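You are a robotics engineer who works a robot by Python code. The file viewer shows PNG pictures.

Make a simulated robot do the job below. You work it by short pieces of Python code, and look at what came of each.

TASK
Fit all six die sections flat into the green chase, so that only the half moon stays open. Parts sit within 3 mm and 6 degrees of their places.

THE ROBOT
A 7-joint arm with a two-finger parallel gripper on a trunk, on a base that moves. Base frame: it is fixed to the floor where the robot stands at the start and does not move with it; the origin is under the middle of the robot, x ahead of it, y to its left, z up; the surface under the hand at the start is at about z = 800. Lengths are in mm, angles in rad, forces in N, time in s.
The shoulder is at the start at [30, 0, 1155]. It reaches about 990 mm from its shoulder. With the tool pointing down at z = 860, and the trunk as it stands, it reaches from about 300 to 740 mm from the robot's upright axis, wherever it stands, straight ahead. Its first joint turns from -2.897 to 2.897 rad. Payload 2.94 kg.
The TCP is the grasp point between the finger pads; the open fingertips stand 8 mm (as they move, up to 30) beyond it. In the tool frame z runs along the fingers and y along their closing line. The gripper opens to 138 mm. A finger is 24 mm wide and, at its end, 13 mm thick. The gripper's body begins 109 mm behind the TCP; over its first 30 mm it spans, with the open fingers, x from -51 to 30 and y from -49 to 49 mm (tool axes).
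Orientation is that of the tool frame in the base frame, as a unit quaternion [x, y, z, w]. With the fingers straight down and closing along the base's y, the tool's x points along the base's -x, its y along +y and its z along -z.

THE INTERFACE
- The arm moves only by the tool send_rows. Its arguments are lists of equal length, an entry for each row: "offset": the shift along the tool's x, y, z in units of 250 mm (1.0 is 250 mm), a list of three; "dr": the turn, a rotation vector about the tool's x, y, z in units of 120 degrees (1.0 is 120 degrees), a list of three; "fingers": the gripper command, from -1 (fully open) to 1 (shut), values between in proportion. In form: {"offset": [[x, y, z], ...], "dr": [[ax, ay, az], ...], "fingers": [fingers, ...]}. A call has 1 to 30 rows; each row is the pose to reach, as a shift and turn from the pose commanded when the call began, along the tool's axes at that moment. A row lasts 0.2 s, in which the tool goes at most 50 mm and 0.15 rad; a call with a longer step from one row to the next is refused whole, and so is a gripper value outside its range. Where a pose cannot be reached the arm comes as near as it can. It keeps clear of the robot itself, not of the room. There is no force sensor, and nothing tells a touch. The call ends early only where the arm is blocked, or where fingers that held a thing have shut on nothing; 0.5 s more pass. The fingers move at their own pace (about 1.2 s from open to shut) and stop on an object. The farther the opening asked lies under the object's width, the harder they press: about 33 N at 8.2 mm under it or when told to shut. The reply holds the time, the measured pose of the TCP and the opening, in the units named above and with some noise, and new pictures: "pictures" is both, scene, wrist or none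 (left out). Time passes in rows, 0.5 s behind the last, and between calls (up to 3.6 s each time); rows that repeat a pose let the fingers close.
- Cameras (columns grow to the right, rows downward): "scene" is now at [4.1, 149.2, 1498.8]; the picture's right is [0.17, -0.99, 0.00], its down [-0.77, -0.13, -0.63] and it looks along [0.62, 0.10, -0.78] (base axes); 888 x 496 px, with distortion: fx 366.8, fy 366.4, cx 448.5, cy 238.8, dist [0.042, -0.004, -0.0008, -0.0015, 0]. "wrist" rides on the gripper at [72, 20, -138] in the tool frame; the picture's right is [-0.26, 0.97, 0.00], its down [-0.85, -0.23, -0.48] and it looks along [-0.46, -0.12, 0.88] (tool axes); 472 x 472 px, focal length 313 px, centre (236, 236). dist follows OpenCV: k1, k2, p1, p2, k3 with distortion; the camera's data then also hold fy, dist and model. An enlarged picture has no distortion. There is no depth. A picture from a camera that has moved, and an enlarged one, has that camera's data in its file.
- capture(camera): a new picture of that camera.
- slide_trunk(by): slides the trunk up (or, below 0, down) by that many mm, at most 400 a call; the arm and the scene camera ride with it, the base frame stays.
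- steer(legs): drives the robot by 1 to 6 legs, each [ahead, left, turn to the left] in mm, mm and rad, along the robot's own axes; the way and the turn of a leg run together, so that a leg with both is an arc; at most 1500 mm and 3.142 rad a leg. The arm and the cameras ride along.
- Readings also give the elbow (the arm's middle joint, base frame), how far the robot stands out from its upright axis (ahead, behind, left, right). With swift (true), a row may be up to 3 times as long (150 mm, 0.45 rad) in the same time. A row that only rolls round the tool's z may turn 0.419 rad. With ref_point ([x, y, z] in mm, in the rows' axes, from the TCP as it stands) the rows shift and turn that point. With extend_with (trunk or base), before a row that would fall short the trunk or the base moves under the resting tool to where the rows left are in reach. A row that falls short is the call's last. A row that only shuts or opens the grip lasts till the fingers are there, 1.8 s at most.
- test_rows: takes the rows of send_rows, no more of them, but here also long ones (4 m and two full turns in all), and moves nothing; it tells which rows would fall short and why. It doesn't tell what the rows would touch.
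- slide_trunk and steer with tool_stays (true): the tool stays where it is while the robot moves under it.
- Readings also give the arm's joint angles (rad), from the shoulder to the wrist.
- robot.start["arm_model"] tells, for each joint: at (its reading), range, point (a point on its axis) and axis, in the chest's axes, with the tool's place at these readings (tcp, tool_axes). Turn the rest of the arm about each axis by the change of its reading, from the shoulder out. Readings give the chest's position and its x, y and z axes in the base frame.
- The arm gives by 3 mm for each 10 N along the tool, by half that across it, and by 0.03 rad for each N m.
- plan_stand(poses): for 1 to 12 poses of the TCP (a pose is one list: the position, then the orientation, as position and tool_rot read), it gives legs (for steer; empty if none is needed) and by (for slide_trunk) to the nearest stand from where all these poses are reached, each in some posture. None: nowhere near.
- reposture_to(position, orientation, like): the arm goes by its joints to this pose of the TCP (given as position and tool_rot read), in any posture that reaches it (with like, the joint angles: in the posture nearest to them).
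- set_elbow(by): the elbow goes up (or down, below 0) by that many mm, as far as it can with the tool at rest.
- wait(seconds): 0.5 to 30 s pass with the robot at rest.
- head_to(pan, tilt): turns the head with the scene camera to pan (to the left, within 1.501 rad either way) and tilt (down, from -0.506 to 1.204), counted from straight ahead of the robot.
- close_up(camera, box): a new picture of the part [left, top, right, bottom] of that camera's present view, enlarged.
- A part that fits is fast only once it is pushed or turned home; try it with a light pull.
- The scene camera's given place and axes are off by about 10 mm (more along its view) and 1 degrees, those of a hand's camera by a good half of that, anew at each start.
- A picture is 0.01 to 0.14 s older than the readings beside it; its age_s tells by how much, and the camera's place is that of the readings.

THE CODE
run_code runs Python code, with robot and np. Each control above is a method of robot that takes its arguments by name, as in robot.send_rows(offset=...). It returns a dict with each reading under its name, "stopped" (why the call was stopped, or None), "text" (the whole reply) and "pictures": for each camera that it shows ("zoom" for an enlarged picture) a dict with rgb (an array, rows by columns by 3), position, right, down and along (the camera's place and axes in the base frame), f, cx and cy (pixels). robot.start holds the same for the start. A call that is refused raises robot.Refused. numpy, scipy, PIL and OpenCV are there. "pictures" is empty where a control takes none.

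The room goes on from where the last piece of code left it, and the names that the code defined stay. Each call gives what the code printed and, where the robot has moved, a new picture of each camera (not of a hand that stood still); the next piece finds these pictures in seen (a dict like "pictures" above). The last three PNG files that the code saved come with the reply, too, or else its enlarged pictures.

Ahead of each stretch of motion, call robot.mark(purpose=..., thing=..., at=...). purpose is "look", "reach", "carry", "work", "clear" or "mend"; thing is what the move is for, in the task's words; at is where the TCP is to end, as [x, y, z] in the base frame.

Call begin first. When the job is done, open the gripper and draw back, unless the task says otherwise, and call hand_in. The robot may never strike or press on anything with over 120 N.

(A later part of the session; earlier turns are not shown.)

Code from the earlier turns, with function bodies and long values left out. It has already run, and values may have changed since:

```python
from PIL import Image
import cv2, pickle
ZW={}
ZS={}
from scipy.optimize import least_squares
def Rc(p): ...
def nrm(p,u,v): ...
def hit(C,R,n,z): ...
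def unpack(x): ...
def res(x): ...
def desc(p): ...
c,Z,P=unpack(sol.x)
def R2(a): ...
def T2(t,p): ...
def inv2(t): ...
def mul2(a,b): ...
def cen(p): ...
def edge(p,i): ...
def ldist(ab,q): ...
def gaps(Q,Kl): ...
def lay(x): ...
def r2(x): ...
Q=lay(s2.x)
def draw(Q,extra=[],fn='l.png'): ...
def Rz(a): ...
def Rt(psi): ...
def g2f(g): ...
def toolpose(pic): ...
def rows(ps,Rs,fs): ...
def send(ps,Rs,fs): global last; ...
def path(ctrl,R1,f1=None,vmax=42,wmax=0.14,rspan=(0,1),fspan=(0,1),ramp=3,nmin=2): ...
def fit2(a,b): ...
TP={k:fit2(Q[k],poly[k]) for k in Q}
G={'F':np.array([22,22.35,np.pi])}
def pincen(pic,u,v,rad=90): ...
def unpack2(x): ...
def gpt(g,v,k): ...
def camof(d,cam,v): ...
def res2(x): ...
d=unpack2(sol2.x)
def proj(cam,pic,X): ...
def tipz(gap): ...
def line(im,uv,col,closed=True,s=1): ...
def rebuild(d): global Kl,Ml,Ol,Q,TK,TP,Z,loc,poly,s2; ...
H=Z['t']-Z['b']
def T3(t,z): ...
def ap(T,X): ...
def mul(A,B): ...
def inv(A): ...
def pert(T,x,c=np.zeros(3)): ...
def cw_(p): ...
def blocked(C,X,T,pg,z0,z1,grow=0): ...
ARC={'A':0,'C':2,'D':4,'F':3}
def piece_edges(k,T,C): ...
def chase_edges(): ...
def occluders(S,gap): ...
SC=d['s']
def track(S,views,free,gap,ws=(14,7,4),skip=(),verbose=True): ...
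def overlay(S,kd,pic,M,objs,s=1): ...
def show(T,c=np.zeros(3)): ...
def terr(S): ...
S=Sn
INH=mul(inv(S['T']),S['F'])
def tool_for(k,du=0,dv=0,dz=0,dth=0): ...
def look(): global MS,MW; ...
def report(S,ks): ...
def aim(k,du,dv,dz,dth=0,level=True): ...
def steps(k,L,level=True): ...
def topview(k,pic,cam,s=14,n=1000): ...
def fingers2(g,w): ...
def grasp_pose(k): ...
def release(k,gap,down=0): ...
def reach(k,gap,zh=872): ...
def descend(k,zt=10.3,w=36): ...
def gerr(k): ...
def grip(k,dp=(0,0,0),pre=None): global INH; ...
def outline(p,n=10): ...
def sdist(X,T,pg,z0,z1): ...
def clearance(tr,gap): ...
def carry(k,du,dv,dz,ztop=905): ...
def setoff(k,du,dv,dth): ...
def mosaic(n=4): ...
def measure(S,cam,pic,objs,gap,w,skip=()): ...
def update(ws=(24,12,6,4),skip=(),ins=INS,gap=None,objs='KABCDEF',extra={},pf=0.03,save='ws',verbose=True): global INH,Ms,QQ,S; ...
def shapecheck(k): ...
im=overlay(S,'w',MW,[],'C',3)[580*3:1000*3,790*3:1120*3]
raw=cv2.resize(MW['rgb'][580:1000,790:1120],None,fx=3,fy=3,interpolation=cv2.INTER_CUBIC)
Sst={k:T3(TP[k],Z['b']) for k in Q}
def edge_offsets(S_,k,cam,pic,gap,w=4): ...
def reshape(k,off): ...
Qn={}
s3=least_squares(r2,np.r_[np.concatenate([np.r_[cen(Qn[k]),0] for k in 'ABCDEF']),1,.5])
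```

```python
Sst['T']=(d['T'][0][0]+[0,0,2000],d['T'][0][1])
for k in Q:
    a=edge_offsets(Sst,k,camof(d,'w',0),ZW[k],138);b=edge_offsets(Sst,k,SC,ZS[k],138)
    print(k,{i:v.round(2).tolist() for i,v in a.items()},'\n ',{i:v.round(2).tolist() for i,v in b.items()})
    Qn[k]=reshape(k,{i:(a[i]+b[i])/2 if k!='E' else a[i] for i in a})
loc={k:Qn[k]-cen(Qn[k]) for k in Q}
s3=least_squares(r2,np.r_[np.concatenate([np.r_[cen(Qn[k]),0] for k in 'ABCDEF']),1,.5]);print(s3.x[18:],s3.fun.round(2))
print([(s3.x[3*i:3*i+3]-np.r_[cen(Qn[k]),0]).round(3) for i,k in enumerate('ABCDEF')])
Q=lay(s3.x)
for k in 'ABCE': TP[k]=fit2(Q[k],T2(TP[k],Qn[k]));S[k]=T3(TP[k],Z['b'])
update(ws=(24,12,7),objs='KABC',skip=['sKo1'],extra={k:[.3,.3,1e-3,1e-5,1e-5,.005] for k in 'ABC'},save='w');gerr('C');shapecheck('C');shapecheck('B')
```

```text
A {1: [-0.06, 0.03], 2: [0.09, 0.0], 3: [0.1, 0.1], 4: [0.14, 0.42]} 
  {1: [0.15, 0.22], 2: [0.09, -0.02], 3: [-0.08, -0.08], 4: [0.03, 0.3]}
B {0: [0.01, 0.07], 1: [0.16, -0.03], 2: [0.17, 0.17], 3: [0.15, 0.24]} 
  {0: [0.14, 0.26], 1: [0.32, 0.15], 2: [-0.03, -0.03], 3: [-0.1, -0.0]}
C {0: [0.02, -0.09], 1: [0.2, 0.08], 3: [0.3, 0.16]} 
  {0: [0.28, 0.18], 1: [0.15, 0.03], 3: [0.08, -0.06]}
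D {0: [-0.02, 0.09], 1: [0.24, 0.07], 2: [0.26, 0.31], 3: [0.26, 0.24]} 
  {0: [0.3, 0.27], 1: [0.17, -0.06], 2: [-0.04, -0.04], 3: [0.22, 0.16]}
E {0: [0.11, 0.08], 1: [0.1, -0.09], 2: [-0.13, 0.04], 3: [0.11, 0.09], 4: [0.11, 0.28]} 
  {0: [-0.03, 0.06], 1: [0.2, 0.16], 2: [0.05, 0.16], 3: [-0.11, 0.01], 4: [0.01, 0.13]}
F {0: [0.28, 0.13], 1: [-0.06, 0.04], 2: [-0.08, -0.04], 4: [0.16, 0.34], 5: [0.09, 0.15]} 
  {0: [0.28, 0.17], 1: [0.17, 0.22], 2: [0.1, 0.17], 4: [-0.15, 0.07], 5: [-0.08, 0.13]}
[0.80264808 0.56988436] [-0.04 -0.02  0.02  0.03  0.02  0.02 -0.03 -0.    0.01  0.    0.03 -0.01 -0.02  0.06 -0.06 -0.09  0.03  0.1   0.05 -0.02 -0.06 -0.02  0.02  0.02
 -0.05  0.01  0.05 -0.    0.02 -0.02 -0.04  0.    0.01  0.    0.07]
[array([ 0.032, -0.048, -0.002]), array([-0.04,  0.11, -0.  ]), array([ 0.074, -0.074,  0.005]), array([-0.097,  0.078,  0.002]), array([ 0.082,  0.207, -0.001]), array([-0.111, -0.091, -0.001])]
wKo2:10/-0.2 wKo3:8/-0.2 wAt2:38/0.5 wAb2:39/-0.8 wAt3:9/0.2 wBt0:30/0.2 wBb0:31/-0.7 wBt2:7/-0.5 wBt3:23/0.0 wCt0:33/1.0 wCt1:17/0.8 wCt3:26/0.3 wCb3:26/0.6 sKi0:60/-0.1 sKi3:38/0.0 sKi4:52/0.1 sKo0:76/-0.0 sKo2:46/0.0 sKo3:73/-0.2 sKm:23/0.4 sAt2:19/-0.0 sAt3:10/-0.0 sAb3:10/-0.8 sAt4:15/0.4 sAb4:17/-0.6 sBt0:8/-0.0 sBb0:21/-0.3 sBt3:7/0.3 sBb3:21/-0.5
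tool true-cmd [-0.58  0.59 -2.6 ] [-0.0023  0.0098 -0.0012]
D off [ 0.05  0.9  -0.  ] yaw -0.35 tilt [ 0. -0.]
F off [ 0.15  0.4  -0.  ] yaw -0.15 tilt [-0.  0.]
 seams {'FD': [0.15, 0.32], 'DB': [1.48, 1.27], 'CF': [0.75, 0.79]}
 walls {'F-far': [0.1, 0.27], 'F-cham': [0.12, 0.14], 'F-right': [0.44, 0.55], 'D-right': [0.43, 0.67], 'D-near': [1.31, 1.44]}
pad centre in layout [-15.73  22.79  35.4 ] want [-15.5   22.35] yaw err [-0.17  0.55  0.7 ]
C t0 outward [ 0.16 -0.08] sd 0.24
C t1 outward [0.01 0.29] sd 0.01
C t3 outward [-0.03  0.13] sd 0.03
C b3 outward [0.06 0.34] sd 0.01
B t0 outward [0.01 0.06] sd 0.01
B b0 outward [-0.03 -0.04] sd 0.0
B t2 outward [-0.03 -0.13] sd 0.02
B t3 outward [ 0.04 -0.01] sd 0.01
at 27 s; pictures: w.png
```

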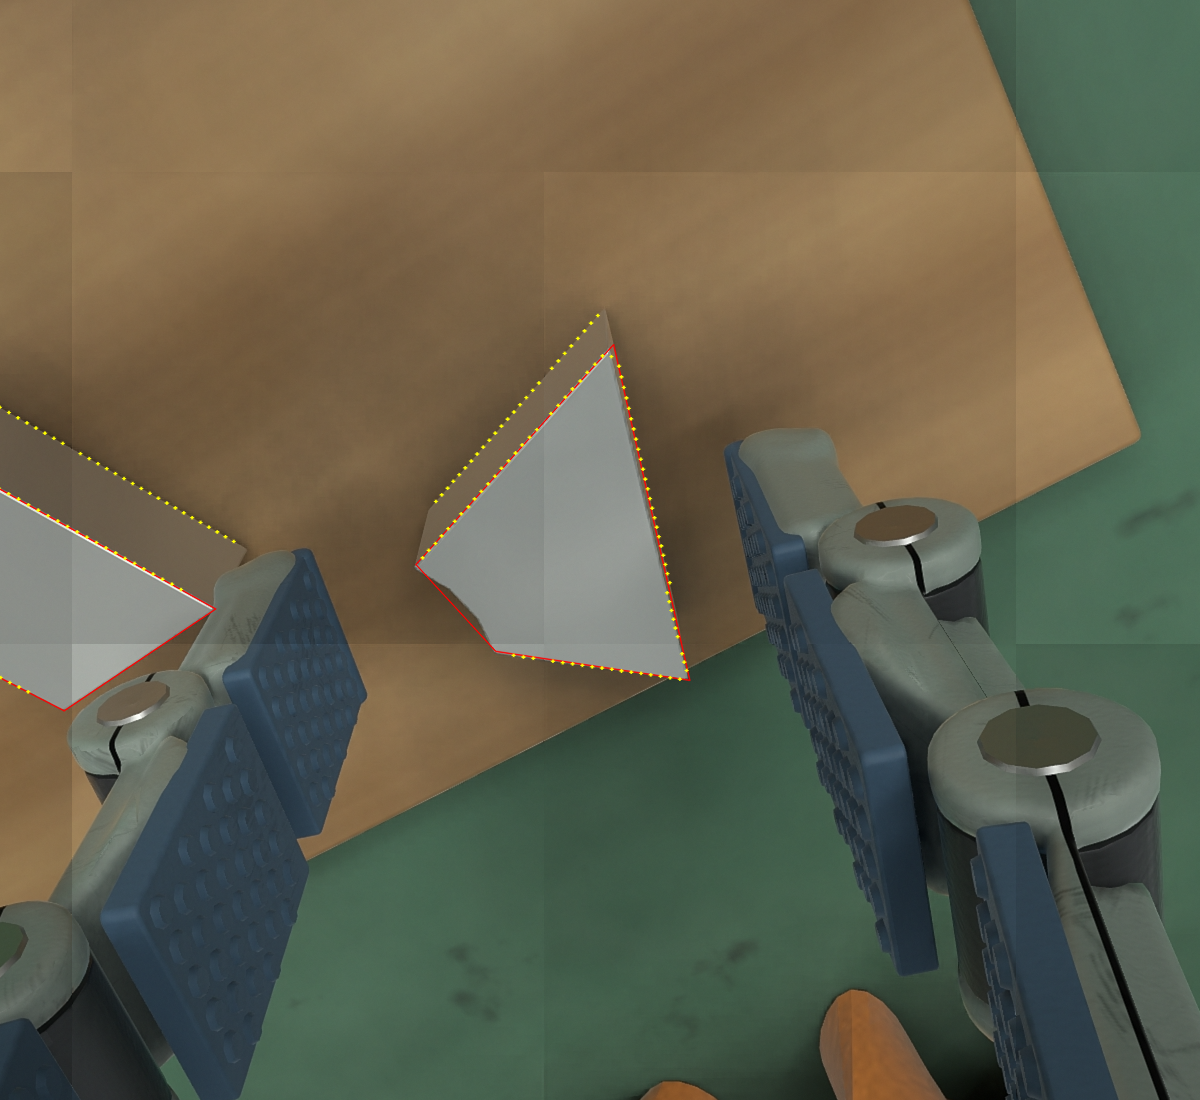

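```python
def piece_edges(k,T,C):
    p=Q[k];c=ap(inv(T),C);E=[]
    for i in range(len(p)):
        if ARC.get(k)==i: continue
        a,b=edge(p,i);s=ldist((a,b),c[:2])/c[2]
        if not 0.006<s<0.07: E.append((k,'t%d'%i,np.r_[a,H],np.r_[b,H]))
        if s>0.12: E.append((k,'b%d'%i,np.r_[a,0],np.r_[b,0]))
    return E
def pick(k,w,zt=10.6,**kw):
    global INH
    ps,Rs,fs=descend(k,zt,w);pe=ps[-1];ps=ps[:-1]+[pe+[0,0,1.5],pe,pe];Rs=Rs+[Rs[-1]]*2;fs=fs+[fs[-1],1.0]
    send(ps,Rs,fs);look();update(extra={k:[1.,1.,.2,.005,.005,.03]},**kw);gerr(k)
    S['held']=k;INH=mul(inv(S['T']),S[k]);print(show(S[k],np.r_[cen(Q[k]),0]))
pick('C',35,10.0,objs='KABC',skip=['sKo1'],save='w')
```

```text
n 5 stopped None cmd [577.82 388.3  851.58] read-cmd [-0.6  0.8 -0.2] cam-cmd [ 0.01 -0.61  0.33] rot err [0.0008 0.001  0.0049] gap 35.0 q [-0.705, 1.201, -0.213, 0.869, 0.227, 1.094, 0.6] chest [-0.4, 0.5, 1154.7]
wAt2:29/0.0 wAb2:37/-0.0 wBt0:29/0.0 wBb0:32/-0.2 wBt1:9/0.3 wBt2:10/-0.0 wBt3:23/-0.0 wCt1:14/0.0 wCt3:26/0.1 wCb3:26/-0.0 sKi0:57/-0.0 sKi3:31/-0.0 sKi4:52/0.2 sKo0:72/-0.0 sKo2:40/-0.0 sKo3:73/-0.2 sKm:20/0.3 sAt2:19/-0.0 sAt3:10/0.0 sAb3:10/-0.5 sAt4:15/0.3 sAb4:17/-0.5 sBt0:8/-0.0 sBb0:21/-0.0 sBt3:8/0.3 sBb3:20/-0.2
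tool true-cmd [-0.46  0.77 -1.63] [0.005  0.0019 0.0074]
D off [0.05 0.9  0.  ] yaw -0.35 tilt [ 0. -0.]
F off [ 0.15  0.4  -0.  ] yaw -0.15 tilt [-0.  0.]
 seams {'FD': [0.15, 0.32], 'DB': [1.48, 1.27], 'CF': [0.75, 0.79]}
 walls {'F-far': [0.1, 0.27], 'F-cham': [0.12, 0.14], 'F-right': [0.44, 0.55], 'D-right': [0.43, 0.67], 'D-near': [1.31, 1.44]}
pad centre in layout [-15.48  22.33  15.95] want [-15.5   22.35] yaw err [0.27 0.14 0.07]
[579.73 393.27 809.  ] yaw -4.42 tilt [ 0.   -0.01]
at 29 s; pictures: scene, wrist, w.png
```

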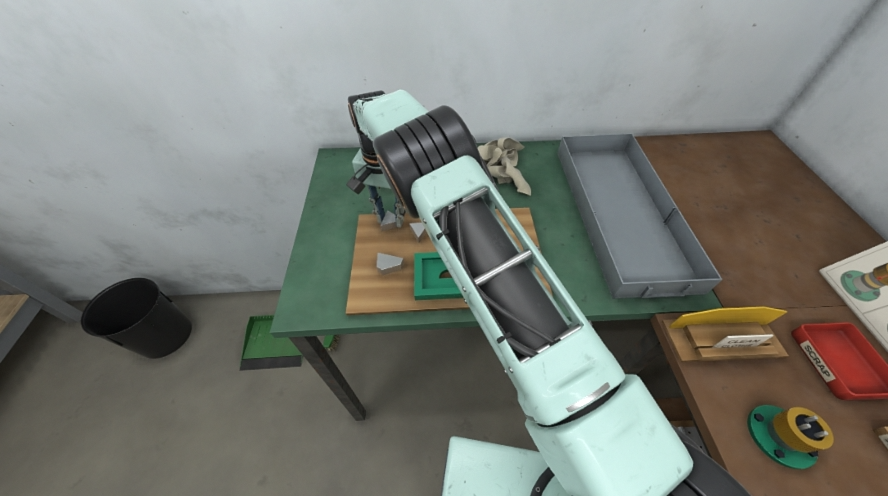

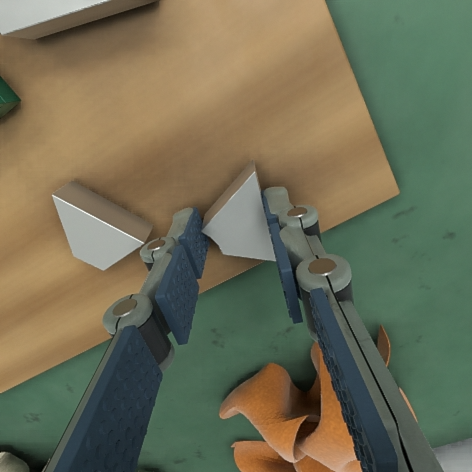

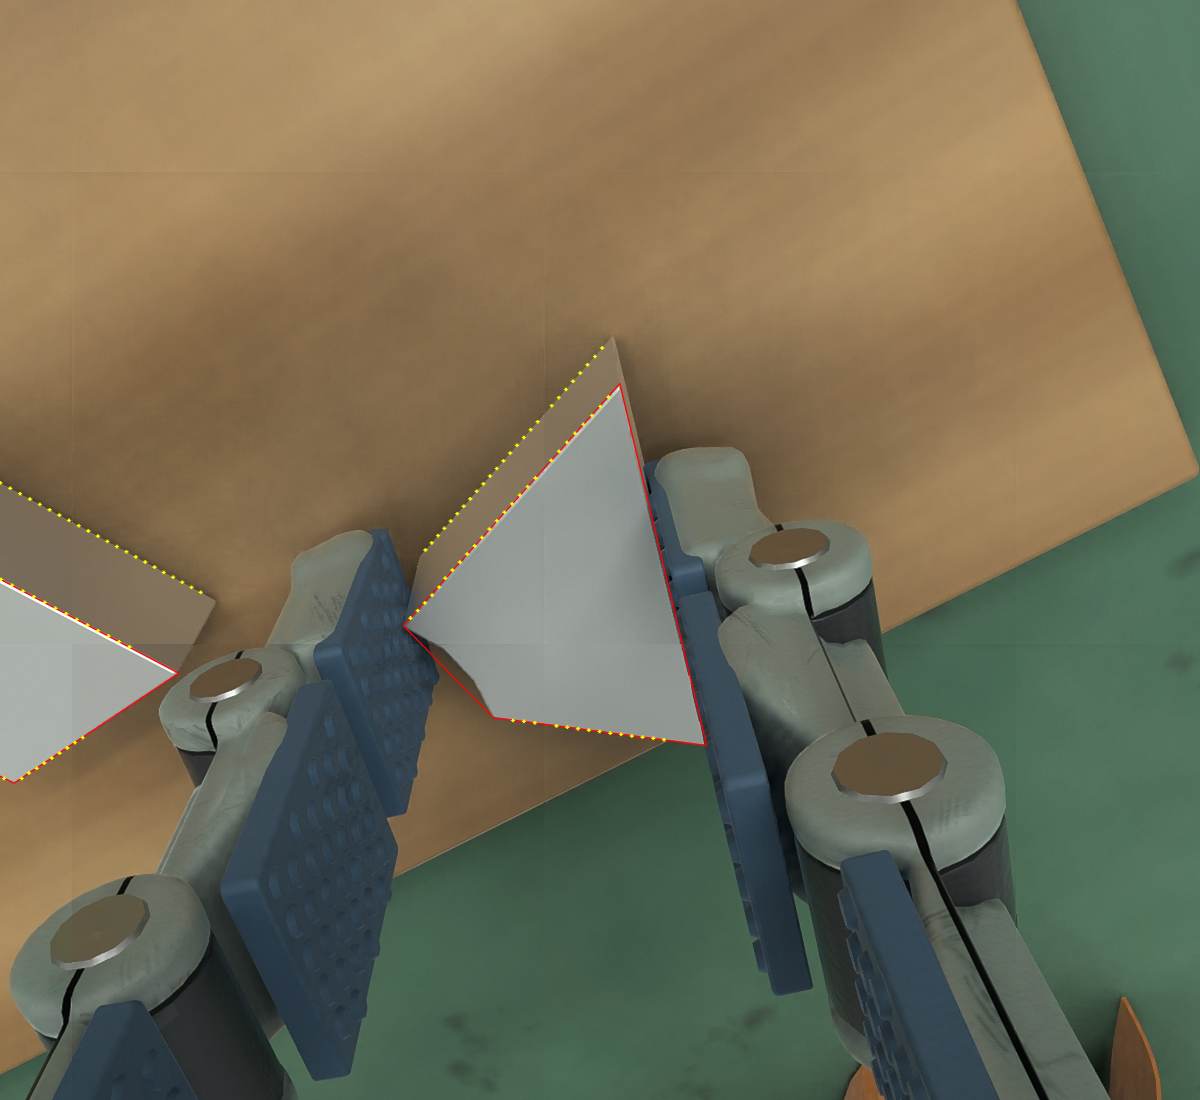

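```python
BIAS=np.array([0.5,0.0,-1.0])
carry('C',-5,-3.3,5.5)
look();update(ws=(24,12,7,5))
```

```text
psi -77.55762070422236
15 every row is in reach
clearance ['B11', 'B11', 'B19', 'B19', 'B23', 'B28', 'B31', 'B32', 'B31', 'F22', 'F14', 'F10', 'F4', 'F4', 'F4']
n 15 stopped None cmd [462.62 247.17 868.28] read-cmd [-1.4 -2.2 -1.7] cam-cmd [-0.09 -0.36 -1.26] rot err [0.0012 0.0035 0.0008] gap 35.0 q [-0.88, 0.784, -0.476, 1.791, 0.529, 0.7, 1.461] chest [0.2, 0.5, 1154.5]
wKi0:26/-1.4 wKi3:19/1.2 wKi4:51/0.1 wKo0:43/0.4 wKo1:31/0.4 wKo2:36/-0.1 wKo3:70/-0.1 wAt2:7/0.9 wAt4:9/0.0 wBt0:28/0.1 wBb0:32/-0.1 wBt2:6/0.6 wCt1:14/-0.2 wCt3:26/-0.1 wCb3:26/0.2 wDt1:22/2.5 wEt0:9/1.2 wEb0:9/0.5 wEt2:16/-0.1 wEt3:11/0.2 wFt1:7/1.2 sKi0:60/-0.2 sKi3:8/0.1 sKi4:52/0.1 sKo0:74/-0.0 sKo1:6/2.4 sKo2:31/-0.0 sKo3:73/-0.0 sKm:29/0.3 sAt2:19/-0.0 sAt3:10/-0.2 sAb3:10/-0.4 sAt4:15/0.3 sAb4:17/-0.4 sBt0:8/-0.1 sBb0:22/-0.0 sBt3:5/0.2 sBb3:4/-0.2 sCt0:5/0.5 sCt1:7/0.5 sCb1:6/0.4 sCt3:10/-0.0 sCb3:10/-0.3 sDt1:3/-2.8 sDt2:3/-1.1 sFt0:3/-1.5 sFt4:4/0.3 sFt5:6/0.5
tool true-cmd [-0.82 -0.09 -1.5 ] [-0.0019  0.0003  0.0017]
C off [-5.03 -4.86  4.96] yaw 0.08 tilt [-0.35 -0.08]
D off [0.07 0.9  0.  ] yaw -0.35 tilt [ 0. -0.]
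F off [0.16 0.4  0.  ] yaw -0.15 tilt [-0. -0.]
 seams {'FD': [0.15, 0.32], 'DB': [1.5, 1.28], 'AC': [-6.07, -6.14], 'CF': [3.45, 3.53]}
 walls {'F-far': [0.1, 0.26], 'F-cham': [0.11, 0.14], 'F-right': [0.43, 0.54], 'D-right': [0.41, 0.65], 'D-near': [1.31, 1.44], 'C-far': [5.49, 5.4]}
at 32 s; pictures: scene, wrist, w.png, s.png
```

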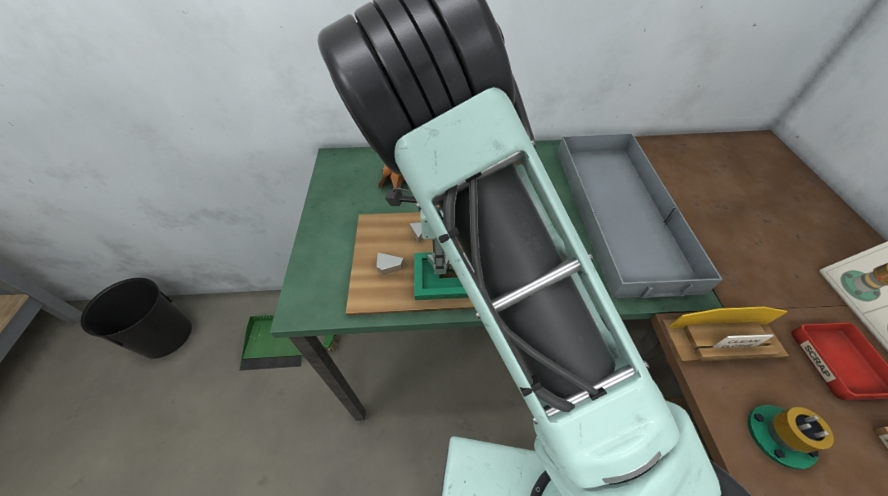

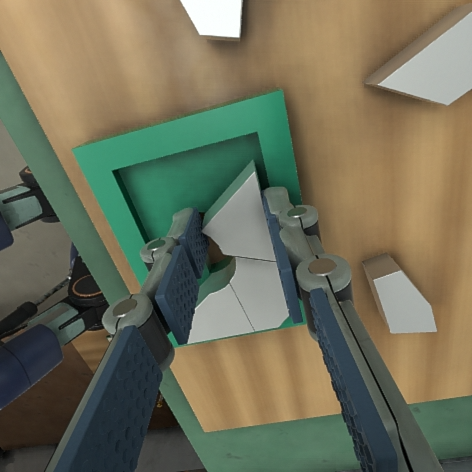

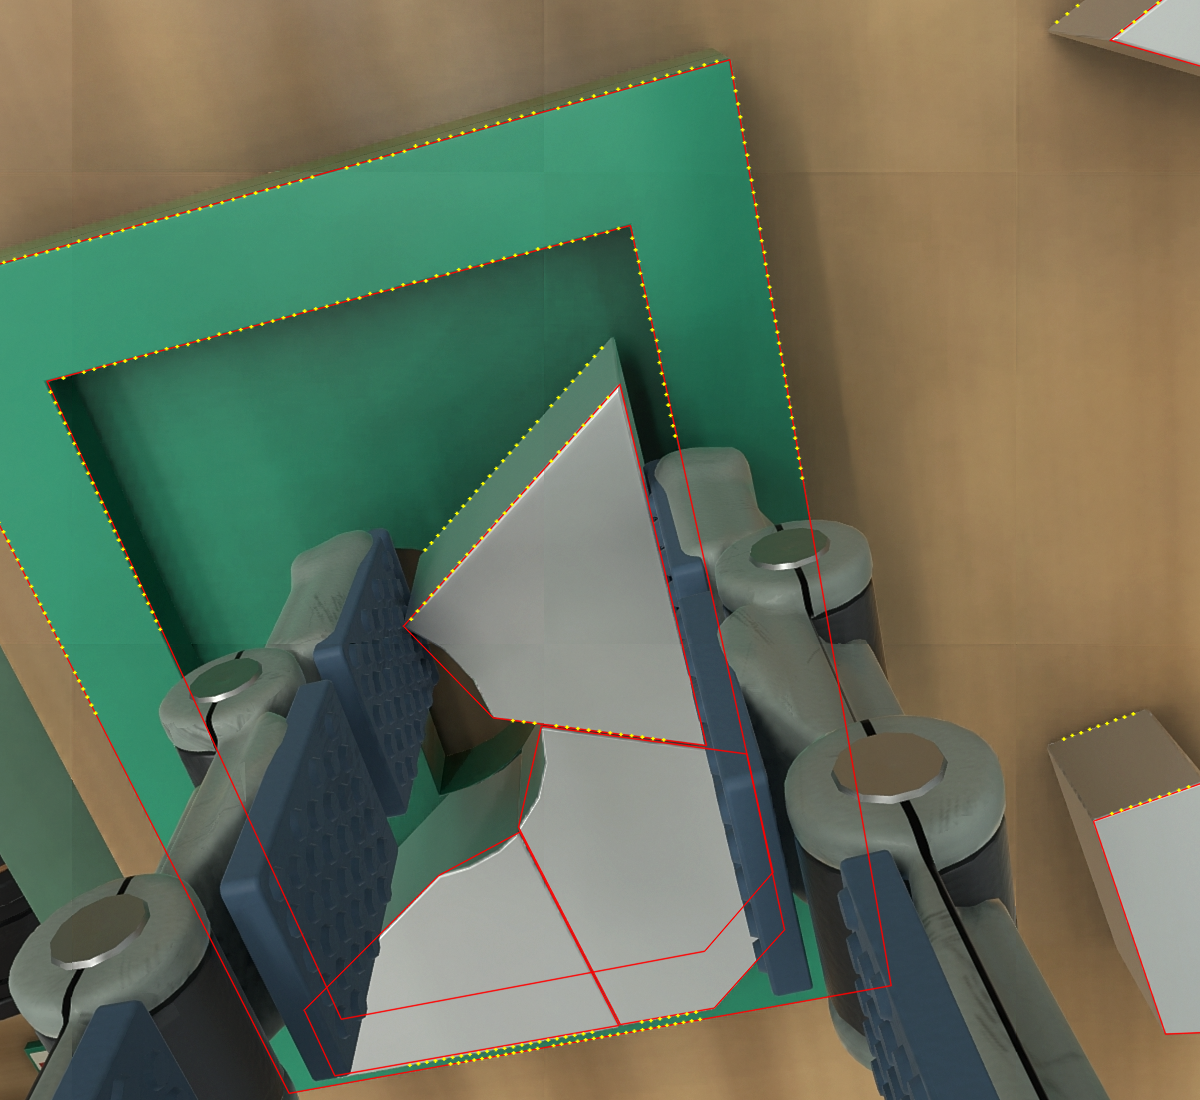

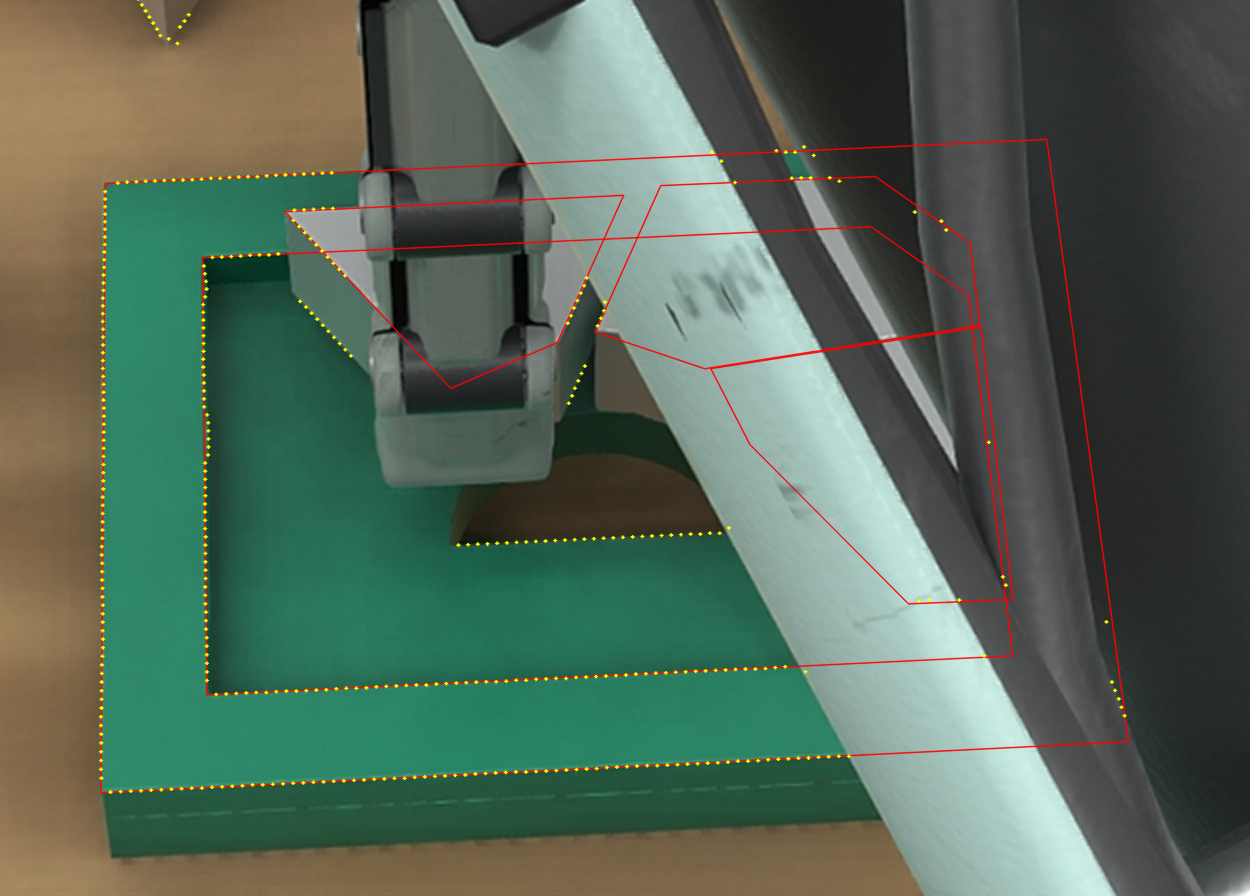

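```python
steps('C',[(-3.2,-3.2,3.5),(-0.9,-0.9,2),(0.5,0.4,1.2),(0.8,0.6,0.2)],level=False)
look();update(ws=(24,12,7,5),skip=['sD','sF','sE','sKo1','wFt4','wCt1'],ins=[.05,.05,.05,.001,.001,.002],save='w')
```

```text
n 4 stopped None cmd [469.2  242.65 863.52] read-cmd [-1.7 -0.1  0.3] cam-cmd [-1.64  0.57  0.3 ] rot err [0.0013 0.0049 0.0024] gap 35.0 q [-0.86, 0.799, -0.471, 1.773, 0.532, 0.702, 1.449] chest [-0.1, 0.4, 1154.5]
wKi0:29/-1.4 wKi3:11/0.2 wKi4:52/0.5 wKo0:50/0.5 wKo1:35/0.2 wKo2:34/-0.6 wKo3:70/-0.0 wAt3:10/-2.3 wAt4:5/0.7 wBt0:27/0.1 wBb0:31/-0.2 wBt2:7/0.4 wCt3:26/-0.0 wCb3:26/0.3 wDt1:17/2.3 wEt0:7/1.4 wEb0:7/0.4 wEt2:16/-0.6 wEt3:9/0.4 wFt0:3/0.5 wFt1:8/1.2 sKi0:63/-0.2 sKi3:11/-0.0 sKi4:52/0.2 sKo0:79/-0.0 sKo2:34/-0.0 sKo3:73/-0.2 sKm:29/0.3 sAt2:19/0.0 sAt3:10/-0.2 sAb3:10/-0.5 sAt4:15/0.3 sAb4:17/-0.5 sBt0:8/-0.0 sBb0:21/-0.0 sBt3:7/0.3 sBb3:13/0.0 sCt0:6/0.7 sCt3:11/-0.0 sCb3:11/-0.3
tool true-cmd [-1.31  0.64 -0.98] [-0.0024  0.0032  0.0025]
C off [-0.04  0.17  0.71] yaw 0.04 tilt [-0.52 -0.07]
D off [0.09 0.9  0.  ] yaw -0.36 tilt [ 0. -0.]
F off [0.17 0.4  0.  ] yaw -0.15 tilt [-0. -0.]
 seams {'FD': [0.15, 0.33], 'DB': [1.52, 1.3], 'AC': [0.89, 0.85], 'CF': [0.86, 0.92]}
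 walls {'F-far': [0.1, 0.26], 'F-cham': [0.1, 0.12], 'F-right': [0.42, 0.53], 'D-right': [0.39, 0.63], 'D-near': [1.31, 1.44], 'C-far': [0.43, 0.39]}
at 33 s; pictures: scene, wrist, w.png
```

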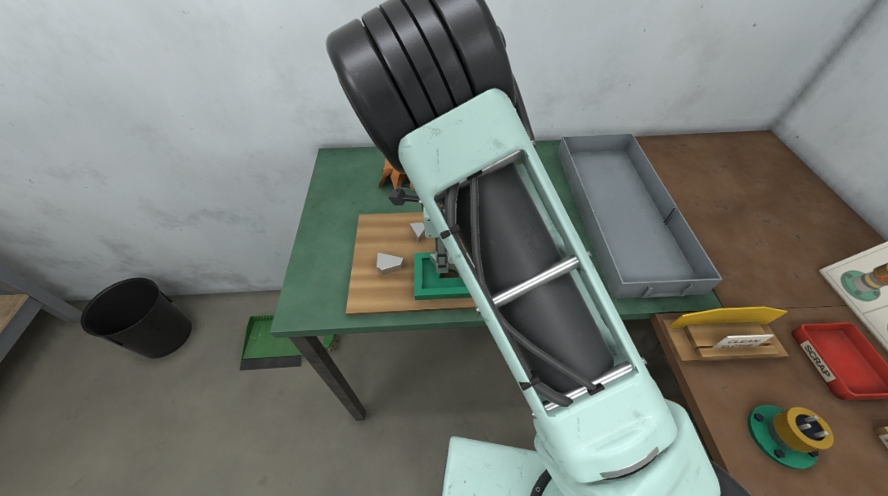

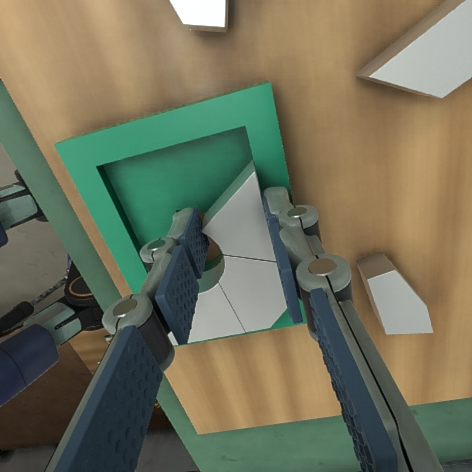

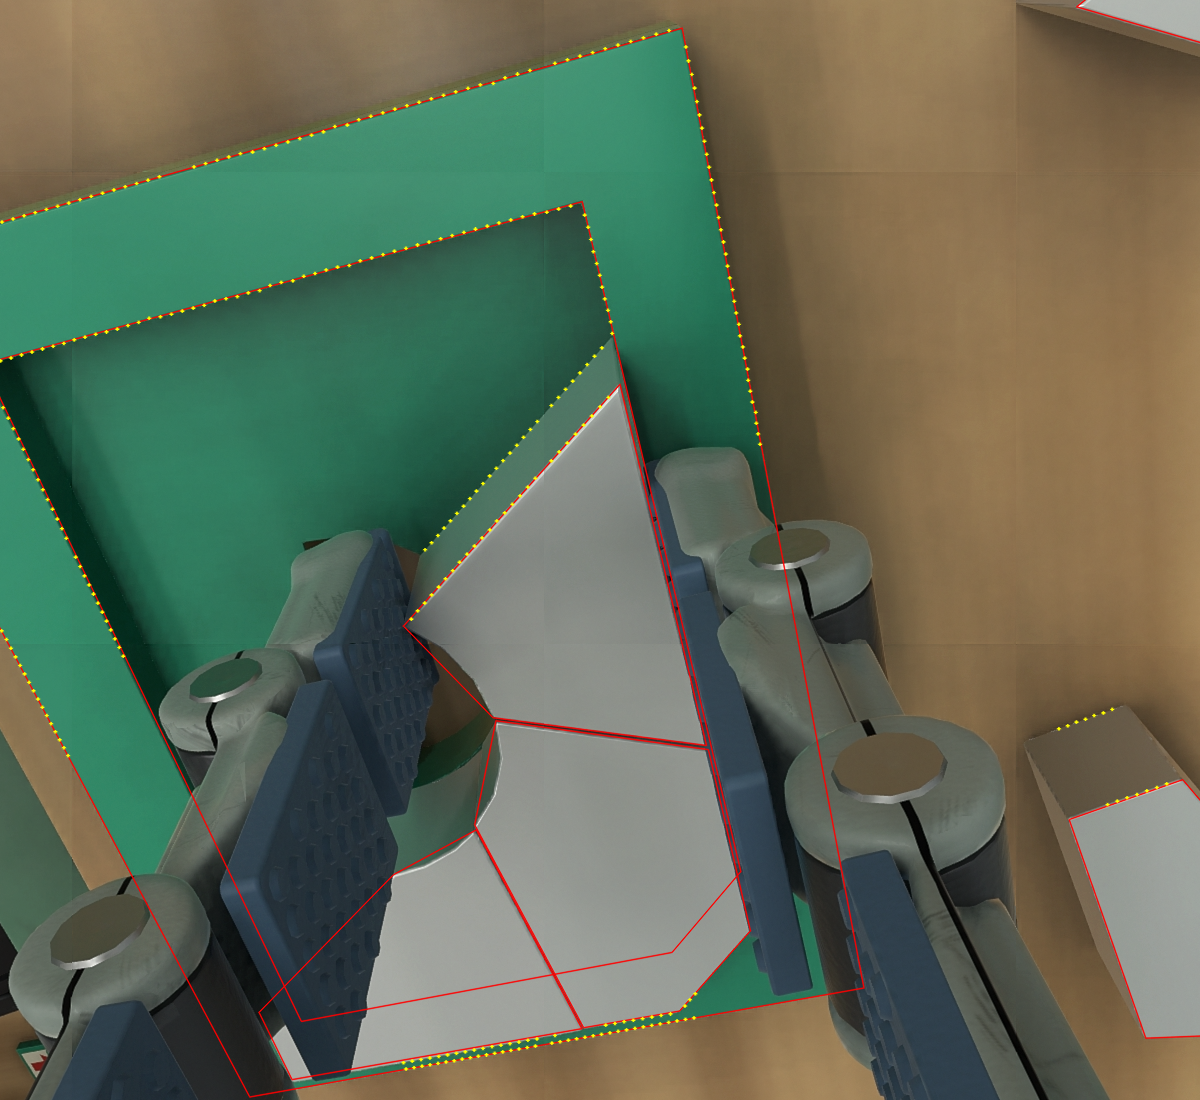

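```python
a1,a2,a3=Q['A'][1:4];e=(a1-a2)/np.linalg.norm(a1-a2);n=np.array([-e[1],e[0]]);wA=(a3-a2)@n
G['A']=np.r_[e*(a3@e+3)+n*(a3@n-wA/2),np.pi+np.arctan2(e[1],e[0])];print(wA,G['A'],cen(Q['A'])@e-a3@e)
def fclear(k,gap):
    p,psi=grasp_pose(k);f=np.vstack([outline(q) for q in fingers2(np.r_[p[:2],psi],gap)]);X=np.c_[f,np.full(len(f),815)]
    return {**{j:round(sdist(X,S[j],Q[j],0,H),1) for j in Q if j!=k},'K':round(sdist(X,S['K'],Ol,-12,8),1)}
print(np.degrees(grasp_pose('A')[1]),fclear('A',78),fclear('A',69))
```

```text
58.31454710873158 [-48.24750803  12.8575269    3.44500697] 6.652981221228508
11.849862852004891 {'B': np.float64(30.7), 'C': np.float64(23.9), 'D': np.float64(75.8), 'E': np.float64(130.6), 'F': np.float64(78.0), 'K': np.float64(2.3)} {'B': np.float64(34.7), 'C': np.float64(27.6), 'D': np.float64(80.1), 'E': np.float64(135.0), 'F': np.float64(82.1), 'K': np.float64(6.8)}
at 33 s; pictures: none, as the robot has not moved
```

```python
release('C',43,0.9)
reach('A',70)
look();update(ws=(24,12,7,5),extra={'A':[.3,.3,1e-3,1e-5,1e-5,.005]});gerr('A');shapecheck('A')
```

```text
n 2 stopped None cmd [469.2  242.65 862.62] read-cmd [ 0.4  0.4 -1.3] cam-cmd [ 0.1   0.22 -1.  ] rot err [0.0023 0.0002 0.001 ] gap 43.3 q [-0.859, 0.801, -0.469, 1.773, 0.534, 0.696, 1.449] chest [0.2, 0.4, 1154.5]
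psi 11.849862852004891
15 every row is in reach
n 15 stopped None cmd [459.17 358.75 872.  ] read-cmd [-1.1  1.6 -1.4] cam-cmd [ 0.9   1.8  -0.74] rot err [-0.0016  0.0046 -0.0014] gap 69.5 q [-0.778, 0.846, -0.12, 1.525, 0.131, 0.782, 0.401] chest [0.0, 0.4, 1154.5]
wKi0:18/2.6 wKi4:50/-0.3 wKo0:23/-0.1 wKo2:39/0.8 wKo3:55/-0.2 wKm:12/-0.7 wAt1:25/0.2 wAt2:38/-0.0 wAt3:10/0.8 wAt4:27/0.0 wAb4:27/-0.0 wBt0:32/0.5 wBb0:32/-0.5 wBt1:18/0.5 wBt2:9/1.0 wBt3:15/0.5 wCt0:34/0.5 wCt3:26/-0.5 wCb3:26/-1.8 wEt0:5/1.1 wEb0:5/-0.2 wEt4:10/0.3 wEb4:23/-0.8 sKi0:68/-0.2 sKi3:11/0.5 sKi4:52/-0.2 sKo0:79/0.0 sKo2:65/0.7 sKo3:71/-0.2 sKm:29/0.3 sAt2:19/0.5 sAt3:10/-0.2 sAb3:10/-0.2 sAt4:15/0.0 sAb4:17/-0.7 sBt0:8/0.5 sBb0:15/0.5 sBt3:7/0.5 sBb3:20/0.0 sCt0:30/0.8 sCt3:27/-0.6 sCb3:27/-0.6 sDt1:18/0.4 sDt3:6/1.2 sDb3:16/-0.3 sEt4:4/1.1 sFt5:10/0.5
tool true-cmd [-0.57  0.99 -2.63] [-0.0013 -0.0001  0.001 ]
C off [0.02 0.26 0.  ] yaw 0.02 tilt [-0.  0.]
D off [0.09 0.9  0.  ] yaw -0.35 tilt [ 0. -0.]
F off [0.17 0.41 0.  ] yaw -0.15 tilt [-0. -0.]
 seams {'FD': [0.16, 0.33], 'DB': [1.52, 1.3], 'AC': [0.99, 0.96], 'CF': [0.85, 0.9]}
 walls {'F-far': [0.1, 0.26], 'F-cham': [0.1, 0.12], 'F-right': [0.42, 0.53], 'D-right': [0.38, 0.63], 'D-near': [1.31, 1.44], 'C-far': [0.33, 0.3]}
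pad centre in layout [-48.01  11.89  35.37] want [-48.24750803  12.8575269 ] yaw err [0.07 0.01 0.13]
A t1 outward [ 0.06 -0.03] sd 0.04
A t2 outward [-0.03  0.01] sd 0.02
A t3 outward [0.09 0.14] sd 0.02
A t4 outward [ 0.05 -0.04] sd 0.02
A b4 outward [0.   0.02] sd 0.02
at 37 s; pictures: scene, wrist, w.png, s.png
```

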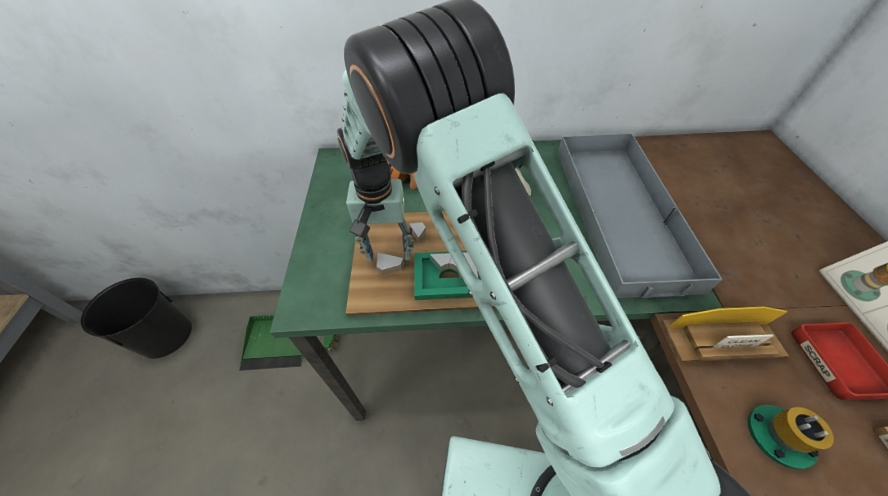

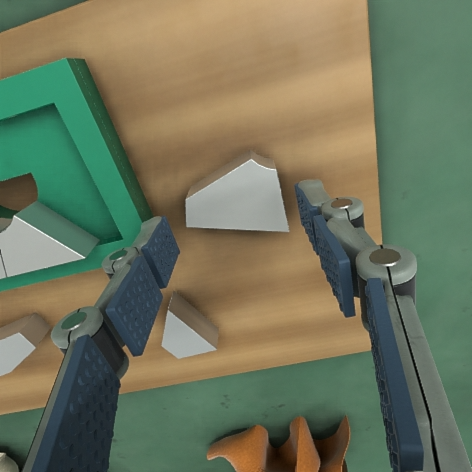

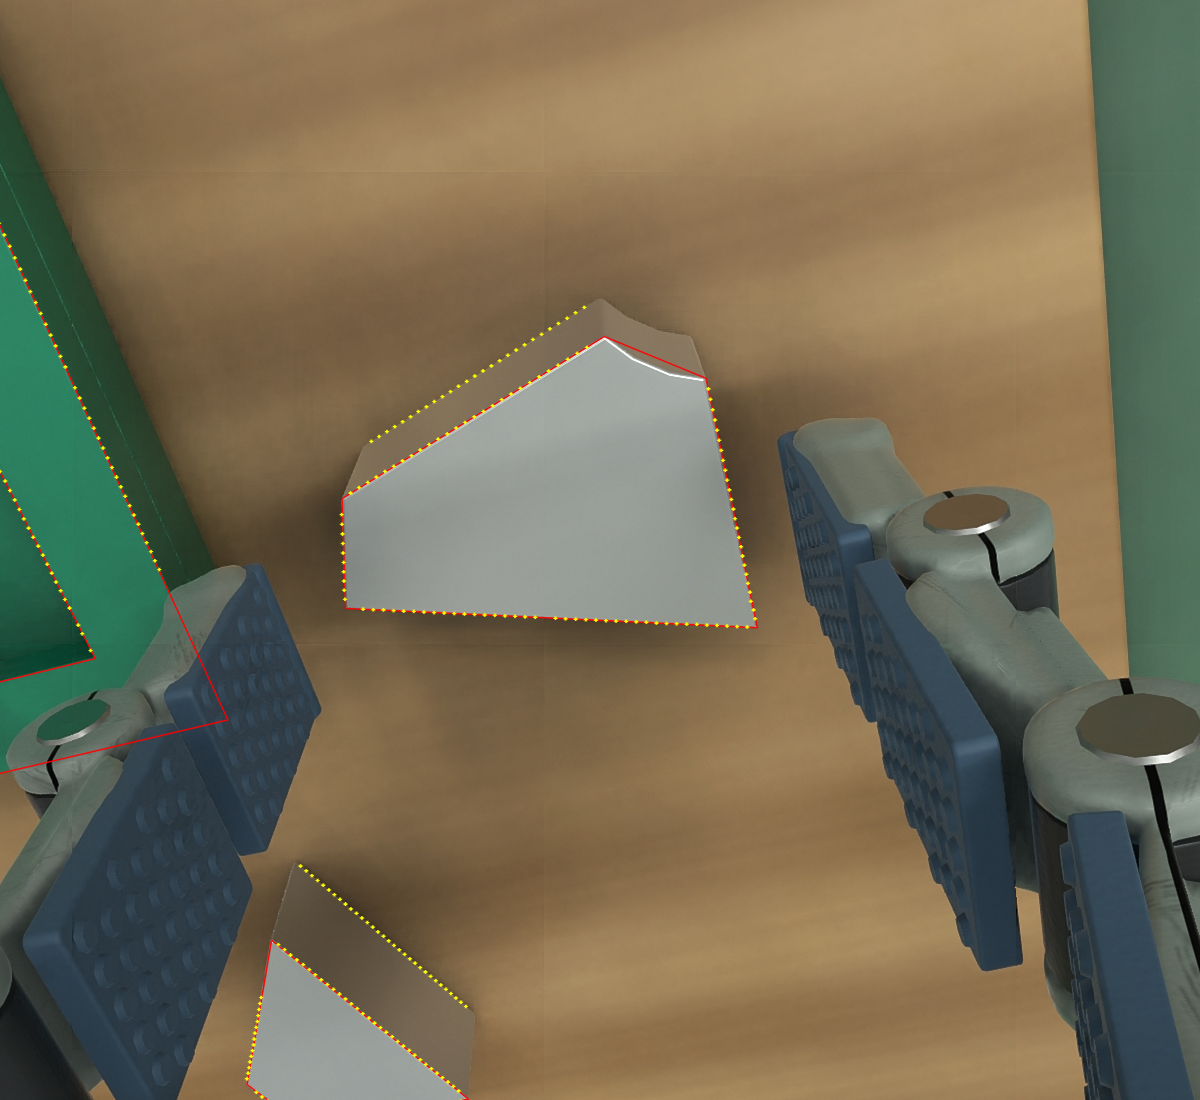

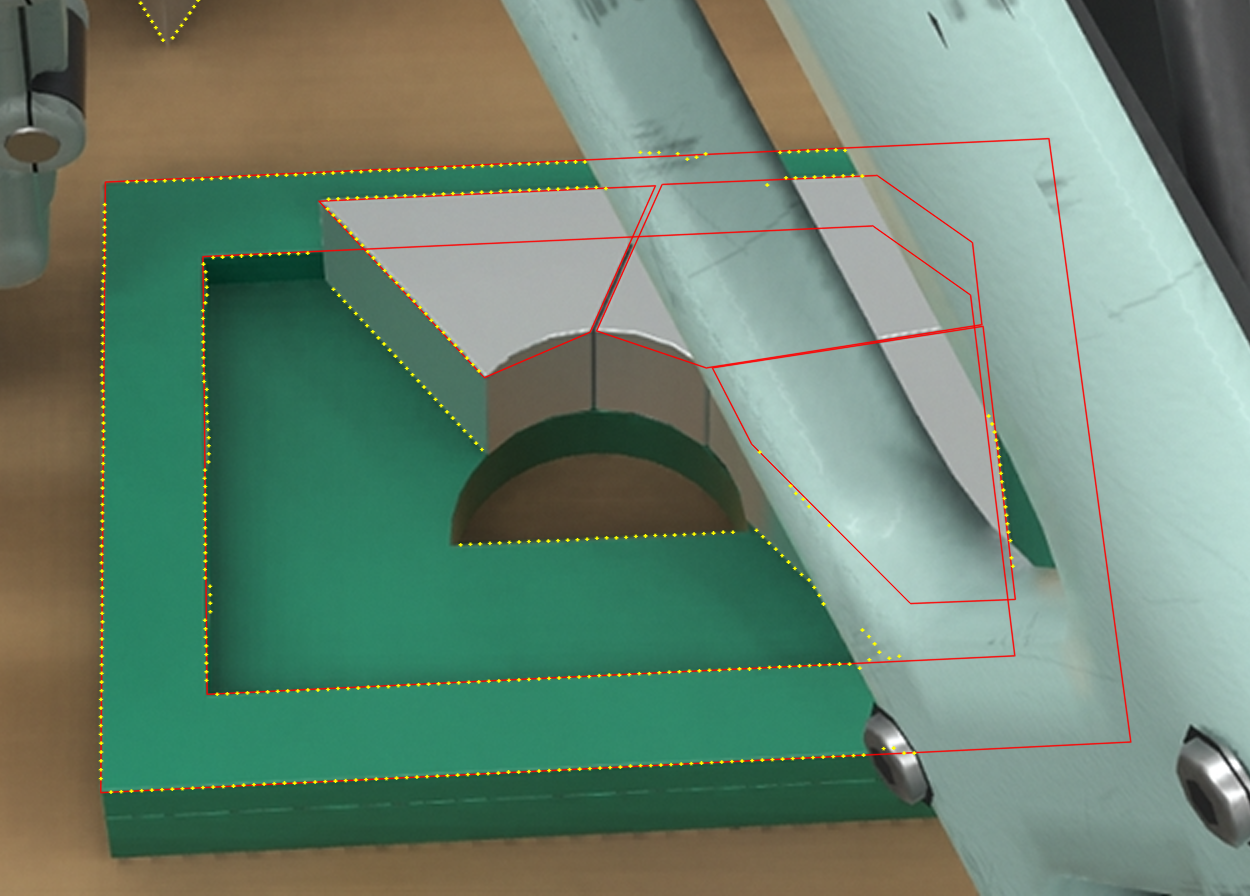

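```python
update(ws=(24,12,7,5),skip=['sD','sF','sE','sKo1'],extra={'A':[.3,.3,1e-3,1e-5,1e-5,.005],'C':[.3,.3,1e-3,1e-5,1e-5,.005]},save='',verbose=False)
pick('A',58.3,10.6,skip=['sD','sF','sE','sKo1'],save='w')
```

```text
tool true-cmd [-0.22  1.25 -2.45] [-0.0034  0.0036 -0.0008]
C off [0.25 0.58 0.  ] yaw 0.02 tilt [0. 0.]
D off [0.09 0.9  0.  ] yaw -0.35 tilt [ 0. -0.]
F off [0.17 0.41 0.  ] yaw -0.15 tilt [-0. -0.]
 seams {'FD': [0.16, 0.33], 'DB': [1.52, 1.3], 'AC': [1.36, 1.33], 'CF': [0.76, 0.81]}
 walls {'F-far': [0.1, 0.26], 'F-cham': [0.1, 0.12], 'F-right': [0.42, 0.53], 'D-right': [0.38, 0.63], 'D-near': [1.31, 1.44], 'C-far': [0.01, -0.01]}
n 5 stopped None cmd [459.31 357.72 850.87] read-cmd [2.8 1.1 0. ] cam-cmd [ 1.4  -0.06  0.47] rot err [0.0002 0.0022 0.    ] gap 58.4 q [-0.771, 0.883, -0.113, 1.524, 0.134, 0.744, 0.394] chest [0.1, 0.4, 1154.5]
wKi3:7/-0.3 wKi4:48/0.2 wKo0:13/0.3 wKo2:35/0.2 wKo3:57/-0.3 wKm:3/-0.4 wAt1:3/1.1 wAt2:39/-0.0 wAt3:8/0.5 wAt4:27/-0.2 wAb4:26/-0.0 wBt0:26/0.4 wBb0:27/-0.8 wBt1:20/0.3 wBt2:6/1.3 wCt0:28/-0.2 wCt3:23/-0.0 wCb3:26/-1.0 wEt0:10/0.3 wEb0:10/-1.5 wEt1:13/0.3 wEb4:12/0.2 sKi0:60/-0.2 sKi3:12/-0.0 sKi4:52/0.2 sKo0:76/0.0 sKo2:63/0.2 sKo3:73/-0.2 sKm:29/0.3 sAt2:17/0.2 sAt3:5/-0.0 sAb3:5/-0.0 sAt4:15/0.5 sAb4:17/-0.5 sBt0:8/-0.0 sBb0:22/-0.0 sBt3:8/0.3 sBb3:21/-0.2 sCt0:30/0.3 sCt3:27/0.2 sCb3:27/-0.0
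tool true-cmd [ 0.95  0.75 -1.57] [-0.0011  0.0029 -0.0015]
C off [0.26 0.58 0.  ] yaw 0.02 tilt [0. 0.]
D off [0.09 0.9  0.  ] yaw -0.35 tilt [ 0. -0.]
F off [0.17 0.41 0.  ] yaw -0.15 tilt [-0. -0.]
 seams {'FD': [0.16, 0.33], 'DB': [1.52, 1.3], 'AC': [1.37, 1.35], 'CF': [0.76, 0.8]}
 walls {'F-far': [0.1, 0.26], 'F-cham': [0.1, 0.12], 'F-right': [0.42, 0.53], 'D-right': [0.38, 0.63], 'D-near': [1.31, 1.44], 'C-far': [0.01, -0.02]}
pad centre in layout [-49.23  12.42  15.27] want [-48.24750803  12.8575269 ] yaw err [-0.1  -0.17  0.15]
[454.54 362.48 809.02] yaw 174.12 tilt [-0.18  0.  ]
at 39 s; pictures: scene, wrist, w.png
```

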